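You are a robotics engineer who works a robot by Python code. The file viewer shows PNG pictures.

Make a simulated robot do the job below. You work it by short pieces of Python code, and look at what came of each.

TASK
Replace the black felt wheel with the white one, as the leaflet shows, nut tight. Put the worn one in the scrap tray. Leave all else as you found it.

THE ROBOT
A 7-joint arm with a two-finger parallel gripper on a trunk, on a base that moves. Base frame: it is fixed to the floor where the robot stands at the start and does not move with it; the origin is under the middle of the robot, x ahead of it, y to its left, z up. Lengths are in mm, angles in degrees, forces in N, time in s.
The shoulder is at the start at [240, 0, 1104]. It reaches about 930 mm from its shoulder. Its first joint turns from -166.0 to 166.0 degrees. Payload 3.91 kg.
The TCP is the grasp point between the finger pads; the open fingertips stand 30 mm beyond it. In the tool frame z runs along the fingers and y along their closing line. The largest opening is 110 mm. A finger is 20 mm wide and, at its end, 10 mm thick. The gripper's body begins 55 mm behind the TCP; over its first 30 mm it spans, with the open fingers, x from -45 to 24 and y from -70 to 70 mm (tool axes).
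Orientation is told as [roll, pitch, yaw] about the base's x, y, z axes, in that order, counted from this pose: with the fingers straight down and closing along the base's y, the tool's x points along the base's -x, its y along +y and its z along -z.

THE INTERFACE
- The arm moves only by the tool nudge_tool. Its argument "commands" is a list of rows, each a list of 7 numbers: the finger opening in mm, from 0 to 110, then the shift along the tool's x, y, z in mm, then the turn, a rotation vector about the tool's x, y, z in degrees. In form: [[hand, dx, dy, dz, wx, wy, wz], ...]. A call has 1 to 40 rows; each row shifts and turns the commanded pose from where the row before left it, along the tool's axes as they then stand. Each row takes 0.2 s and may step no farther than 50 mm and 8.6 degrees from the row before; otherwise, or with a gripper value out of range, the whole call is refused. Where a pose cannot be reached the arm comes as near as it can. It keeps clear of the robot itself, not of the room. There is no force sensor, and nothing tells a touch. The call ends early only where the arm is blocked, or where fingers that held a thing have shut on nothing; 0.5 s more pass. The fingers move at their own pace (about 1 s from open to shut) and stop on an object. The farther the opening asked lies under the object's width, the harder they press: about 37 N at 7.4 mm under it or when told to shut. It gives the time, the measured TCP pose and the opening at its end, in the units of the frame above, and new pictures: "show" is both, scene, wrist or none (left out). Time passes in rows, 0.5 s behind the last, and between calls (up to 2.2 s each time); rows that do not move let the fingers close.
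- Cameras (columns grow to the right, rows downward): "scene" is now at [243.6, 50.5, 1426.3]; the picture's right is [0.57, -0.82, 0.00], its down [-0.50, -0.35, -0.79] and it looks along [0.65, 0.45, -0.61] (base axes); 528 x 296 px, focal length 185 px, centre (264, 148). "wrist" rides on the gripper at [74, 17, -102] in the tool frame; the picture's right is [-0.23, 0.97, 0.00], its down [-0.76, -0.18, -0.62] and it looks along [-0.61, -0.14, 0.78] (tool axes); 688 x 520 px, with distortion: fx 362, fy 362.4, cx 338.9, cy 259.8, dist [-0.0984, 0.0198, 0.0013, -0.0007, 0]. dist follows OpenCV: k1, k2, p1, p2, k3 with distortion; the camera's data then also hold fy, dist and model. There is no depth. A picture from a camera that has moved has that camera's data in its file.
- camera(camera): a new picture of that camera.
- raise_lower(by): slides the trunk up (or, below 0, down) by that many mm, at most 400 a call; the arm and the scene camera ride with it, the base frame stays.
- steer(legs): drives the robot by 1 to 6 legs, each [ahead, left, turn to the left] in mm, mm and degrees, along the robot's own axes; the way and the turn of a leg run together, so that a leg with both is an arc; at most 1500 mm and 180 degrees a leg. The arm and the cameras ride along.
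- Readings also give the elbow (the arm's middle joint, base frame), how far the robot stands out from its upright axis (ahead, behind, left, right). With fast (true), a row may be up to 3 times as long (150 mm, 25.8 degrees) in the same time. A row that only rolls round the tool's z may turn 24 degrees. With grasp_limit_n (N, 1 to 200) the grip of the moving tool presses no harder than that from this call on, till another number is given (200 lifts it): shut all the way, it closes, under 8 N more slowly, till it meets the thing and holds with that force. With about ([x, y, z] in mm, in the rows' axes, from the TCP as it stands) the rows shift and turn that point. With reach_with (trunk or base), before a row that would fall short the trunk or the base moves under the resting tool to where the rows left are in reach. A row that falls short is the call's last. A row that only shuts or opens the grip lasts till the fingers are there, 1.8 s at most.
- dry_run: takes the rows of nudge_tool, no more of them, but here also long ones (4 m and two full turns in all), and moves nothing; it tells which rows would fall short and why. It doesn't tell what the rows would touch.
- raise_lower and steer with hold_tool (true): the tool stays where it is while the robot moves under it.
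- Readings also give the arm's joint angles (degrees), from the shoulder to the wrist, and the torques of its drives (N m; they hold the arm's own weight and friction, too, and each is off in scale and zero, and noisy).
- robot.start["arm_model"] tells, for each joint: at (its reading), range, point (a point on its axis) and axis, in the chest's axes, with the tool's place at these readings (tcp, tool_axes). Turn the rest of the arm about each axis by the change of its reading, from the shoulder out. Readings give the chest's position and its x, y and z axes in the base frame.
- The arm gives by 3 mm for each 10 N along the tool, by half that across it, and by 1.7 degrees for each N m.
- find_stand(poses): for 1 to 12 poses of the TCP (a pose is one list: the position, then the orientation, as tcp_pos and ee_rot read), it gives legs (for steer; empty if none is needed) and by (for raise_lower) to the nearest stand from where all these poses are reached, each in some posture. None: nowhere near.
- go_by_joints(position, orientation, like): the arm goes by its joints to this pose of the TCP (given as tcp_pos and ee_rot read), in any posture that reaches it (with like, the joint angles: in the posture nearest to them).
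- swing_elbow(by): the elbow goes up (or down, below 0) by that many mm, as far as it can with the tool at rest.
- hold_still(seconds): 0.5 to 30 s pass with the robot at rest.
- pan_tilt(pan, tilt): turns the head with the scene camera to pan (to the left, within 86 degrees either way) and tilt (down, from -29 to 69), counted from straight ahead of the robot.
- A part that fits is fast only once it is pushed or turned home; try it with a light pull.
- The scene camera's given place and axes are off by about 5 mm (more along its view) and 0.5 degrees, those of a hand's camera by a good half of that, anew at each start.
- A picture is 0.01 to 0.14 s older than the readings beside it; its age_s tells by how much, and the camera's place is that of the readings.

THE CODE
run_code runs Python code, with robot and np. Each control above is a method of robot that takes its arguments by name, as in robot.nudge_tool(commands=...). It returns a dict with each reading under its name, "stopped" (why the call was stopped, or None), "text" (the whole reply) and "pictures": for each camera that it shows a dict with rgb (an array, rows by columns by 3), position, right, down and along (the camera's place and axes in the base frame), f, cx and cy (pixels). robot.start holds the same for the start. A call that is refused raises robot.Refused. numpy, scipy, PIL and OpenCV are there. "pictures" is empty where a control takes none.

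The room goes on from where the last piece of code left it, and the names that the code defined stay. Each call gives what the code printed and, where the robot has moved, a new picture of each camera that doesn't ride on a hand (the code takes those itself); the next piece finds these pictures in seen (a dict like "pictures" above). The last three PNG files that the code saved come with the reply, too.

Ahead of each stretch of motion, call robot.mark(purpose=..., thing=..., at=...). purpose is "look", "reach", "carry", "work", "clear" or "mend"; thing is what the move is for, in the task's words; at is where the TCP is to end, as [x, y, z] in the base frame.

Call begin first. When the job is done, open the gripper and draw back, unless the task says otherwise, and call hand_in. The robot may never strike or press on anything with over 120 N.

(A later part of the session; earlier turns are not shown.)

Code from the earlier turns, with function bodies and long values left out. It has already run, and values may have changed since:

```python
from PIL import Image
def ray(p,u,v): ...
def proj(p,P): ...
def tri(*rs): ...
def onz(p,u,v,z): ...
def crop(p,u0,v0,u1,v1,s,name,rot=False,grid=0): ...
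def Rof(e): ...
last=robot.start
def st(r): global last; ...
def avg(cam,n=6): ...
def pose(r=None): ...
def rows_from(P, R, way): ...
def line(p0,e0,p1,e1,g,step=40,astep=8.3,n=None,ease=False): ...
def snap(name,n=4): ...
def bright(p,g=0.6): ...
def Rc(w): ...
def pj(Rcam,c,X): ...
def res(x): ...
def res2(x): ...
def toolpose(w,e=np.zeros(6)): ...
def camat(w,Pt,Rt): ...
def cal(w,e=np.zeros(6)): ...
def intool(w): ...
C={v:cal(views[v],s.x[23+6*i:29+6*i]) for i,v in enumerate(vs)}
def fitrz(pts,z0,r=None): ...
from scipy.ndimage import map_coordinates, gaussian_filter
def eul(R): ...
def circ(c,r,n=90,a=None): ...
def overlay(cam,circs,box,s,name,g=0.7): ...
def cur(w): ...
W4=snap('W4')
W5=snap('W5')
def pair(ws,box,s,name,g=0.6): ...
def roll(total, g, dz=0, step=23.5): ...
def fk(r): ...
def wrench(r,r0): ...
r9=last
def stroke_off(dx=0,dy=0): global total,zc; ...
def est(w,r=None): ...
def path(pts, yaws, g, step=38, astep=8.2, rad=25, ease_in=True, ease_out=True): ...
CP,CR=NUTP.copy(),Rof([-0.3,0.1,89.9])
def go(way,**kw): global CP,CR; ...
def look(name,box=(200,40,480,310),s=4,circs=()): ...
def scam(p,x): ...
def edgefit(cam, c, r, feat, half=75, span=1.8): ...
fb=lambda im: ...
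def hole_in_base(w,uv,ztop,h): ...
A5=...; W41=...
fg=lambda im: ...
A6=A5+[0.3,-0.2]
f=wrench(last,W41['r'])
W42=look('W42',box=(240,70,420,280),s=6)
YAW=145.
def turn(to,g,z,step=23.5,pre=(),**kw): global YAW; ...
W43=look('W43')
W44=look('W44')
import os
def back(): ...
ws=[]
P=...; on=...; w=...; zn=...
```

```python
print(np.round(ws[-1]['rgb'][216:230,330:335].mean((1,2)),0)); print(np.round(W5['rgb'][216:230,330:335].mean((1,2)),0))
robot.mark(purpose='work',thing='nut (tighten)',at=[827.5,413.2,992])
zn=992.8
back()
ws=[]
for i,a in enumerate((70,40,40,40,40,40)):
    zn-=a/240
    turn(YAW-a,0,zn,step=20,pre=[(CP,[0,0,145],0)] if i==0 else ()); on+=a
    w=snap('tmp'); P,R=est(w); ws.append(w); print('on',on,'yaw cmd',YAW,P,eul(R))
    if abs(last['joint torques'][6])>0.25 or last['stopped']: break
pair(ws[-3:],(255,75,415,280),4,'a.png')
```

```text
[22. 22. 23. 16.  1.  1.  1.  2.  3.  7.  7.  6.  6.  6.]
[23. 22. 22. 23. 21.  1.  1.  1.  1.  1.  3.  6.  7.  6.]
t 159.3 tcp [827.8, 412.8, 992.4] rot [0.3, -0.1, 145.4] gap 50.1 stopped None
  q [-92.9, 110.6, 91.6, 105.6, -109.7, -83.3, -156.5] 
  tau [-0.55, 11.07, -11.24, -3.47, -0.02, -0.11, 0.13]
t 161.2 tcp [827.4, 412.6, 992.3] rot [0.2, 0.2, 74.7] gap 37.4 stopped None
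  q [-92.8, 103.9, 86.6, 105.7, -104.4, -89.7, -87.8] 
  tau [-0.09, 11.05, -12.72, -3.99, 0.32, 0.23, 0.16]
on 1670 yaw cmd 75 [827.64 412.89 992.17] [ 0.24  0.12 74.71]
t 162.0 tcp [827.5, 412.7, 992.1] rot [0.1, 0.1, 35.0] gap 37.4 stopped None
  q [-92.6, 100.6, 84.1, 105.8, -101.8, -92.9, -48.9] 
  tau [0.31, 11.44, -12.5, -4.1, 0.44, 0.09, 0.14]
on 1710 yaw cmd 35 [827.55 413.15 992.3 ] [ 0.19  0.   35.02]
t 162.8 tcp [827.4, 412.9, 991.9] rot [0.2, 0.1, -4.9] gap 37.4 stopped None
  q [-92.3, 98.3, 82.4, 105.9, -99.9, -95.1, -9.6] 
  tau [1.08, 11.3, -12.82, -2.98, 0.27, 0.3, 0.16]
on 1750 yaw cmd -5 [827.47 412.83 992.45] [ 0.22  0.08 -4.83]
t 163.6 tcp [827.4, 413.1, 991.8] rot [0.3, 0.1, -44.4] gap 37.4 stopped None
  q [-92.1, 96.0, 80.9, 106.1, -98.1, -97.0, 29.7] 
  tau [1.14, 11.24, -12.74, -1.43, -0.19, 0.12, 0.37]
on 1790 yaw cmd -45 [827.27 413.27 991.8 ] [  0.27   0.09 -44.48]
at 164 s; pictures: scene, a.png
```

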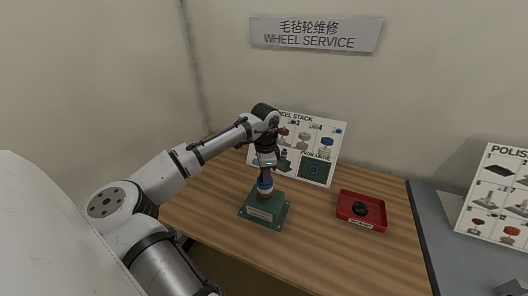

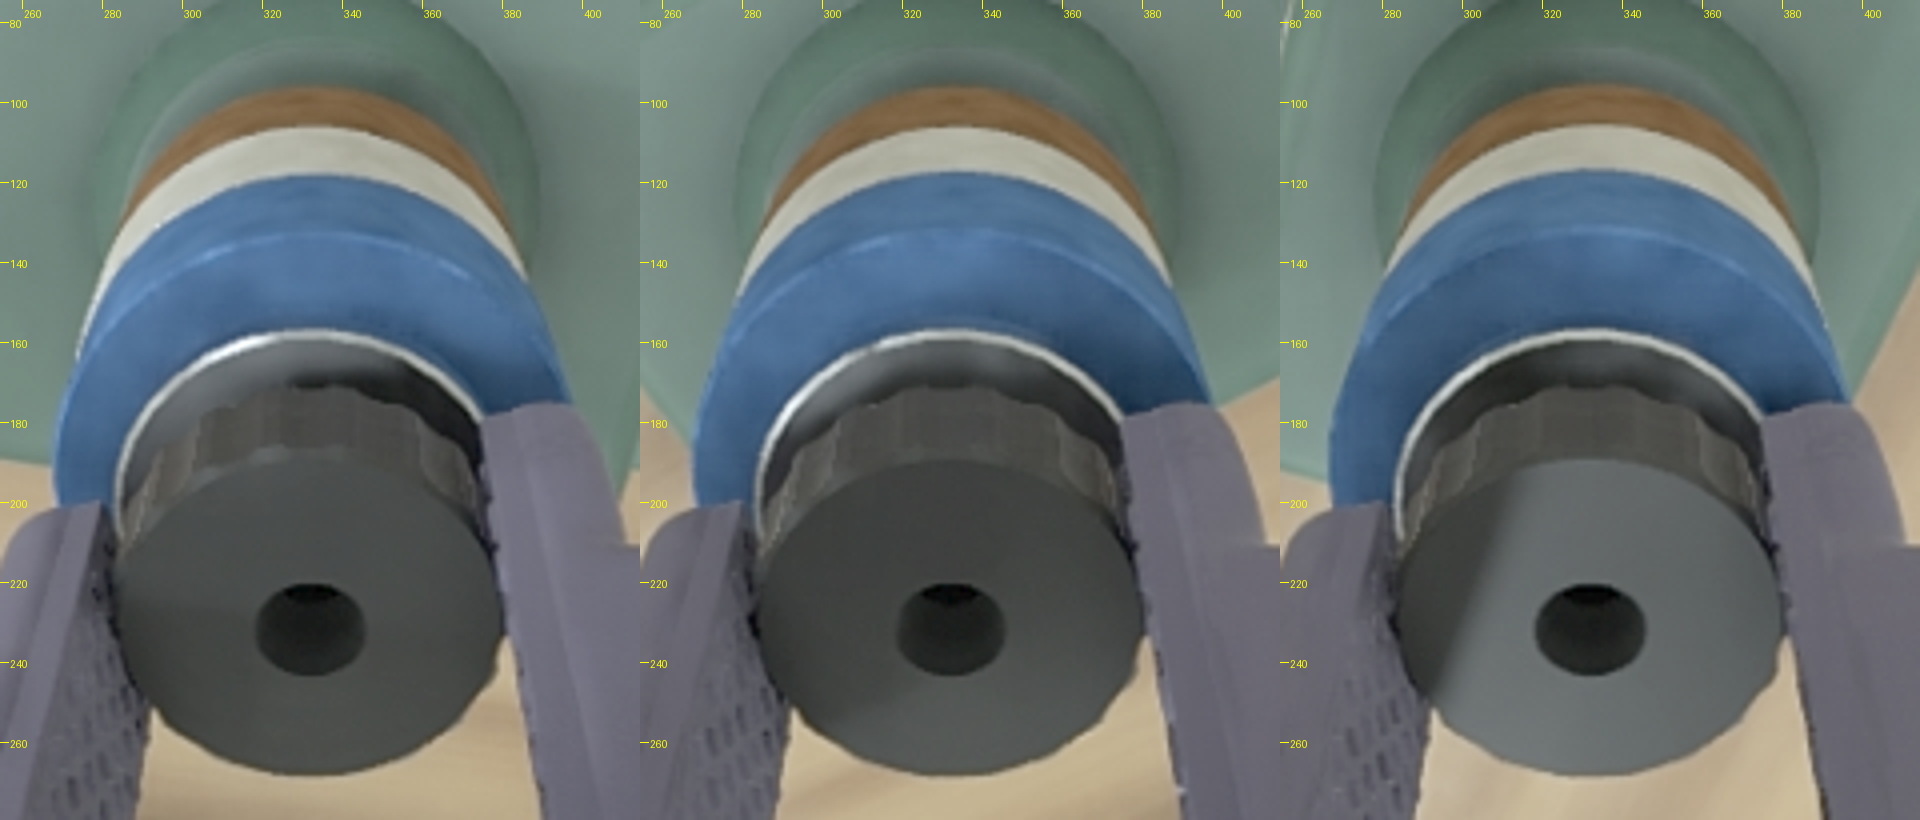

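```python
ws=[ws[-1]]; tq=[last['joint torques'][6]]
for i in range(3):
    turn(YAW-10,0,zn,step=5); on+=10
    w=snap('tmp'); P,R=est(w); ws.append(w); tq.append(last['joint torques'][6]); print('on',on,'yaw cmd',YAW,P,eul(R))
    if tq[-1]>0.9 or last['stopped']: break
print(tq)
pair(ws,(275,145,390,275),4,'a.png')
```

```text
t 164.4 tcp [827.5, 413.1, 991.7] rot [0.2, 0.1, -54.8] gap 37.4 stopped None
  q [-92.1, 95.6, 80.6, 106.1, -97.8, -97.4, 39.8] 
  tau [0.86, 11.13, -12.09, -0.76, -0.32, 0.14, 0.38]
on 1800 yaw cmd -55 [827.07 413.05 991.72] [  0.21   0.04 -54.7 ]
t 165.1 tcp [827.9, 412.5, 991.7] rot [0.1, 0.0, -64.9] gap 35.9 stopped None
  q [-91.9, 94.8, 80.0, 105.9, -97.4, -98.2, 50.0] 
  tau [0.24, 11.33, -12.08, -1.39, 0.07, -0.16, 0.14]
on 1810 yaw cmd -65 [827.19 412.42 992.11] [  0.06  -0.04 -64.89]
t 165.8 tcp [827.6, 413.1, 991.7] rot [0.0, 0.0, -73.5] gap 36.2 stopped None
  q [-92.0, 95.4, 80.0, 105.8, -98.0, -98.0, 58.6] 
  tau [0.53, 11.36, -11.94, -0.25, -0.06, -0.22, 1.2]
on 1820 yaw cmd -75 [827.18 413.02 991.98] [  0.06  -0.06 -73.45]
[0.37, 0.38, 0.14, 1.2]
at 166 s; pictures: scene, a.png
```

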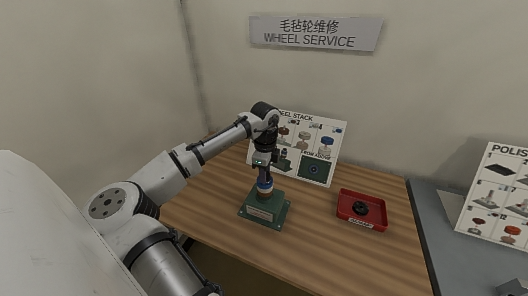

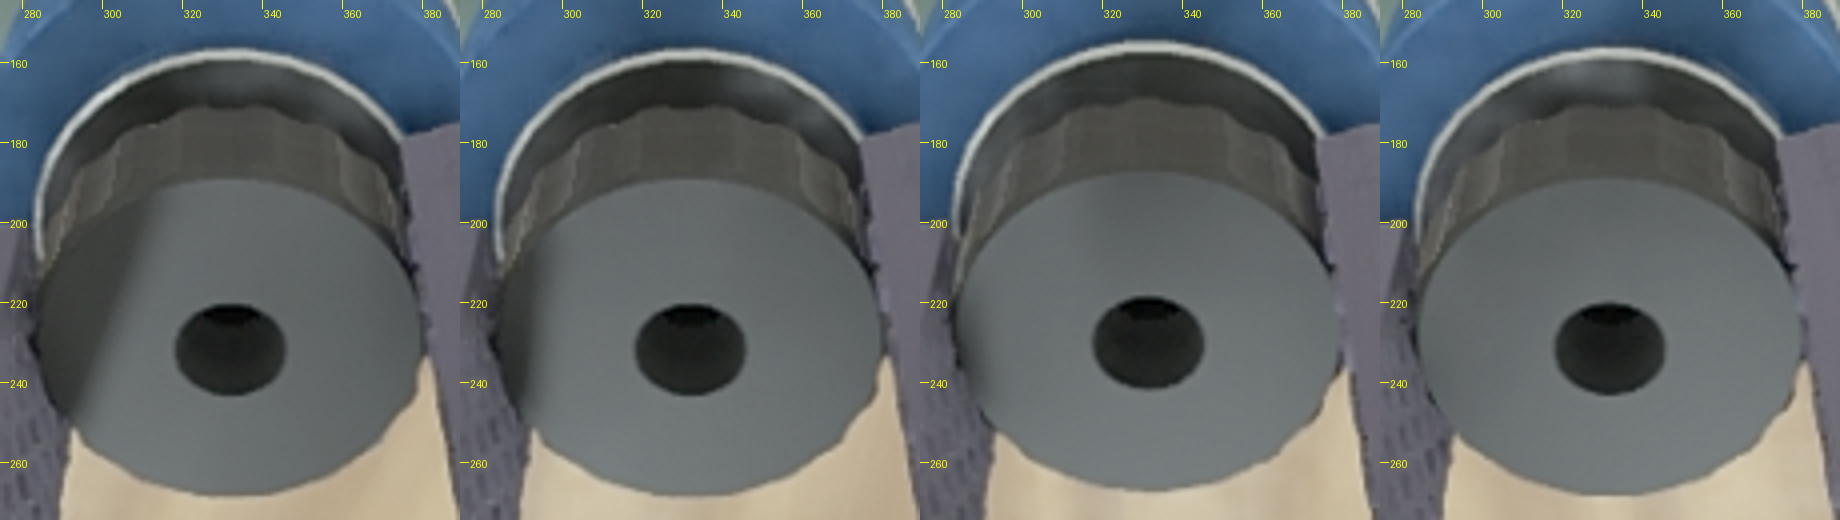

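```python
for w in [W5,W4]+ws: print(np.round(w['rgb'][216:230,330:335].mean((1,2)),1))
def flute(w,uv):
    T=intool(w); c=onz(T,*uv,13.3); a=np.radians(np.linspace(-50,70,241))
    rs=np.linspace(16.5,20.5,41); U=np.array([proj(T,circ(c+[0,0,14.2],r_,a=a)) for r_ in rs])
    return map_coordinates(w['rgb'].astype(float).mean(2),[U[...,1],U[...,0]],order=3)
F=[flute(w,uv) for w,uv in zip(ws,((331.8,231.4),(332,231.4),(331.3,229.6),(331.9,231.2)))]
ph=[]
for f_ in F:
    g=-np.gradient(gaussian_filter(f_,1),axis=0).clip(None,0)**3; e=(g*np.linspace(16.5,20.5,41)[:,None]).sum(0)/g.sum(0)
    a=np.linspace(-50,70,241); m=(a>-25)&(a<50); e=e[m]-np.polyval(np.polyfit(a[m],e[m],2),a[m])
    print([(n,round(abs((e*np.exp(1j*n*np.radians(a[m]))).mean()),3),round(np.degrees(np.angle((e*np.exp(1j*n*np.radians(a[m]))).mean()))/n,1)) for n in (16,18,20)])
Image.fromarray(np.clip(np.vstack(F)*4,0,255).astype(np.uint8)).resize((1205,820),Image.BICUBIC).save('a.png')
```

```text
[22.9 22.5 22.3 22.8 20.7  1.4  1.1  1.3  1.4  1.2  3.3  6.4  6.7  6.5]
[25.3 24.9 25.1 27.2  3.5  0.9  1.1  1.2  1.1  3.1  6.9  6.9  6.3  6.4]
[56.6 56.3 56.4 57.7 54.5  8.9  0.1  1.1  1.   1.1  3.7  6.6  7.1  6.5]
[60.3 60.5 60.7 62.4 59.5 10.7  0.   1.2  1.3  1.5  3.3  6.3  6.7  6.7]
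[58.  60.  61.1 15.7  0.   1.2  1.3  1.5  2.5  7.3  7.2  6.9  6.9  6.9]
[62.4 63.1 63.1 65.8 46.1  6.9  0.7  1.3  1.2  1.4  3.9  6.2  5.7  6.1]
[(16, np.float64(0.127), np.float64(1.8)), (18, np.float64(0.114), np.float64(3.2)), (20, np.float64(0.058), np.float64(4.3))]
[(16, np.float64(0.122), np.float64(1.5)), (18, np.float64(0.113), np.float64(2.8)), (20, np.float64(0.06), np.float64(3.8))]
[(16, np.float64(0.137), np.float64(-9.2)), (18, np.float64(0.126), np.float64(-6.7)), (20, np.float64(0.063), np.float64(-4.8))]
[(16, np.float64(0.131), np.float64(4.0)), (18, np.float64(0.139), np.float64(5.0)), (20, np.float64(0.08), np.float64(5.6))]
at 166 s; pictures: a.png
```

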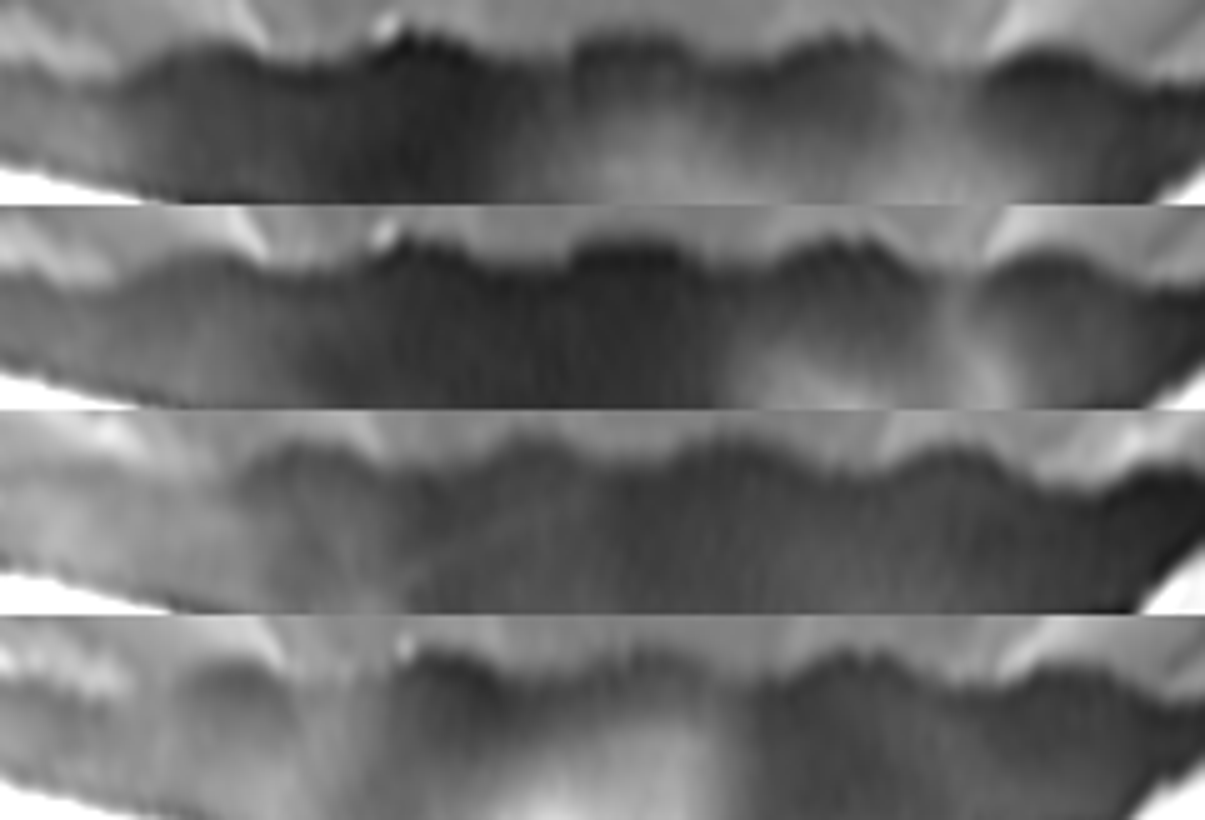

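```python
robot.mark(purpose='clear',thing='nut',at=[770,440,1100])
go([([*A6,992],[0,0,-73.8],70),([*A6,992],[0,0,-73.8],70)])
go(path([CP,[*A6,1050],[770,440,1100]],[-73.8,-73.8,-50],70,rad=20))
WF=look('WF',box=(0,0,688,400),s=2)
SF=avg('scene'); crop(SF,225,95,430,296,6,'c.png')
overlay(C['WF'],[([827.4,413.3,978.6],18,'red'),([827.4,413.3,951],28.6,'yellow')],(270,110,430,290),6,'a.png')
```

```text
t 166.5 tcp [827.7, 413.0, 991.8] rot [0.0, 0.0, -73.9] gap 70.0 stopped None
  q [-91.9, 95.4, 80.0, 105.8, -97.9, -98.1, 59.1] 
  tau [0.19, 11.42, -11.74, -1.43, -0.05, -0.17, 0.05]
t 168.5 tcp [771.3, 441.3, 1100.6] rot [0.0, 0.0, -49.8] gap 70.0 stopped None
  q [-101.1, 107.2, 72.8, 103.6, -111.3, -101.8, 42.5] 
  tau [0.19, 11.06, -10.83, -3.77, -0.13, -0.23, 0.1]
WF est [ 770.5   440.33 1101.3 ] [ -0.06  -0.08 -49.87] cmd [ 770.  440. 1100.] [  0.   0. -50.]
at 169 s; pictures: scene, WF.png, c.png, a.png
```

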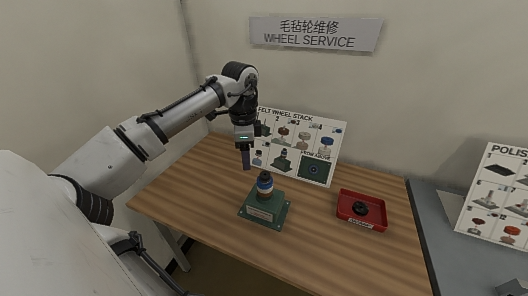

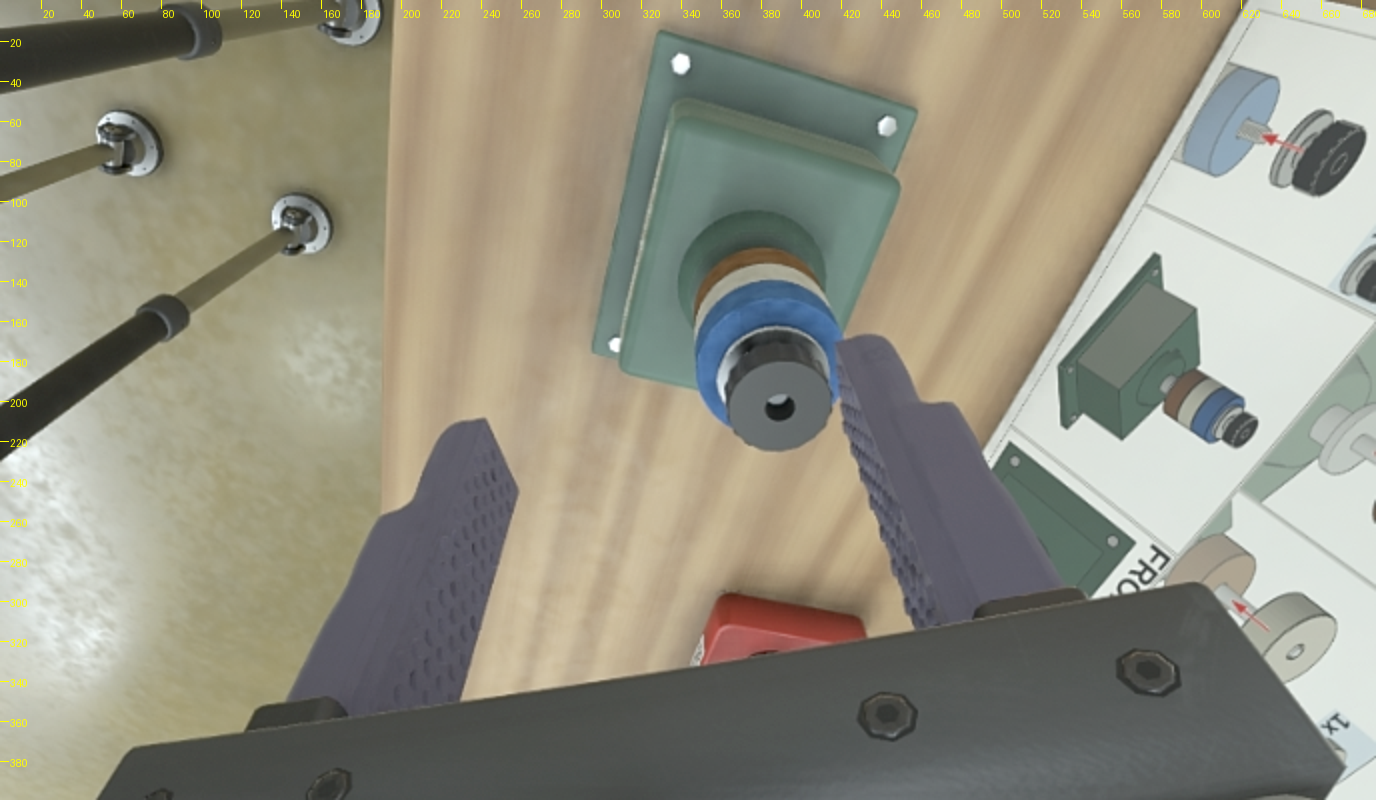

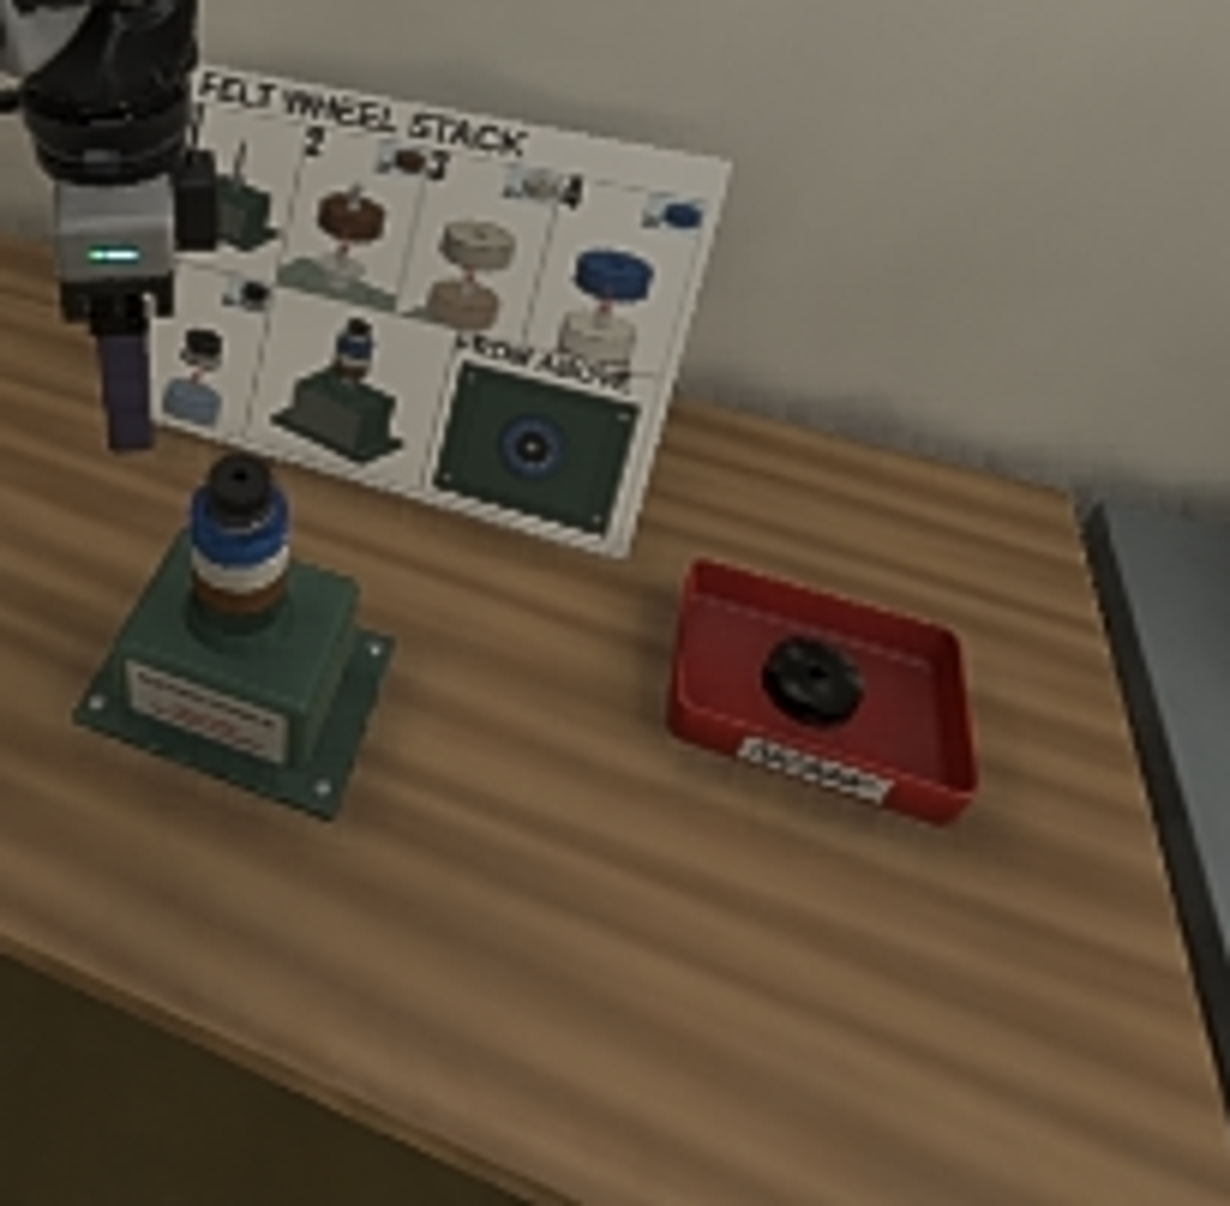

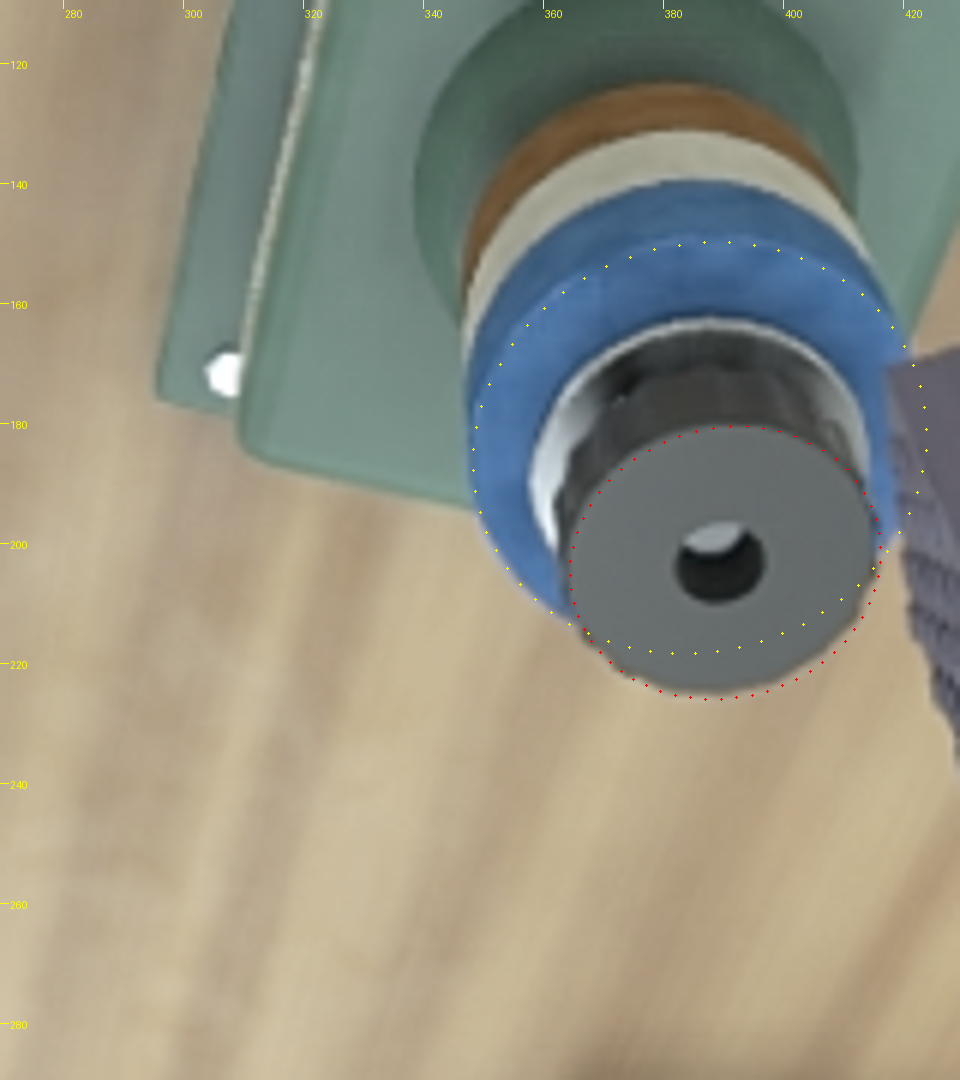

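Request:
hand_in()

```text
Handed in.
```

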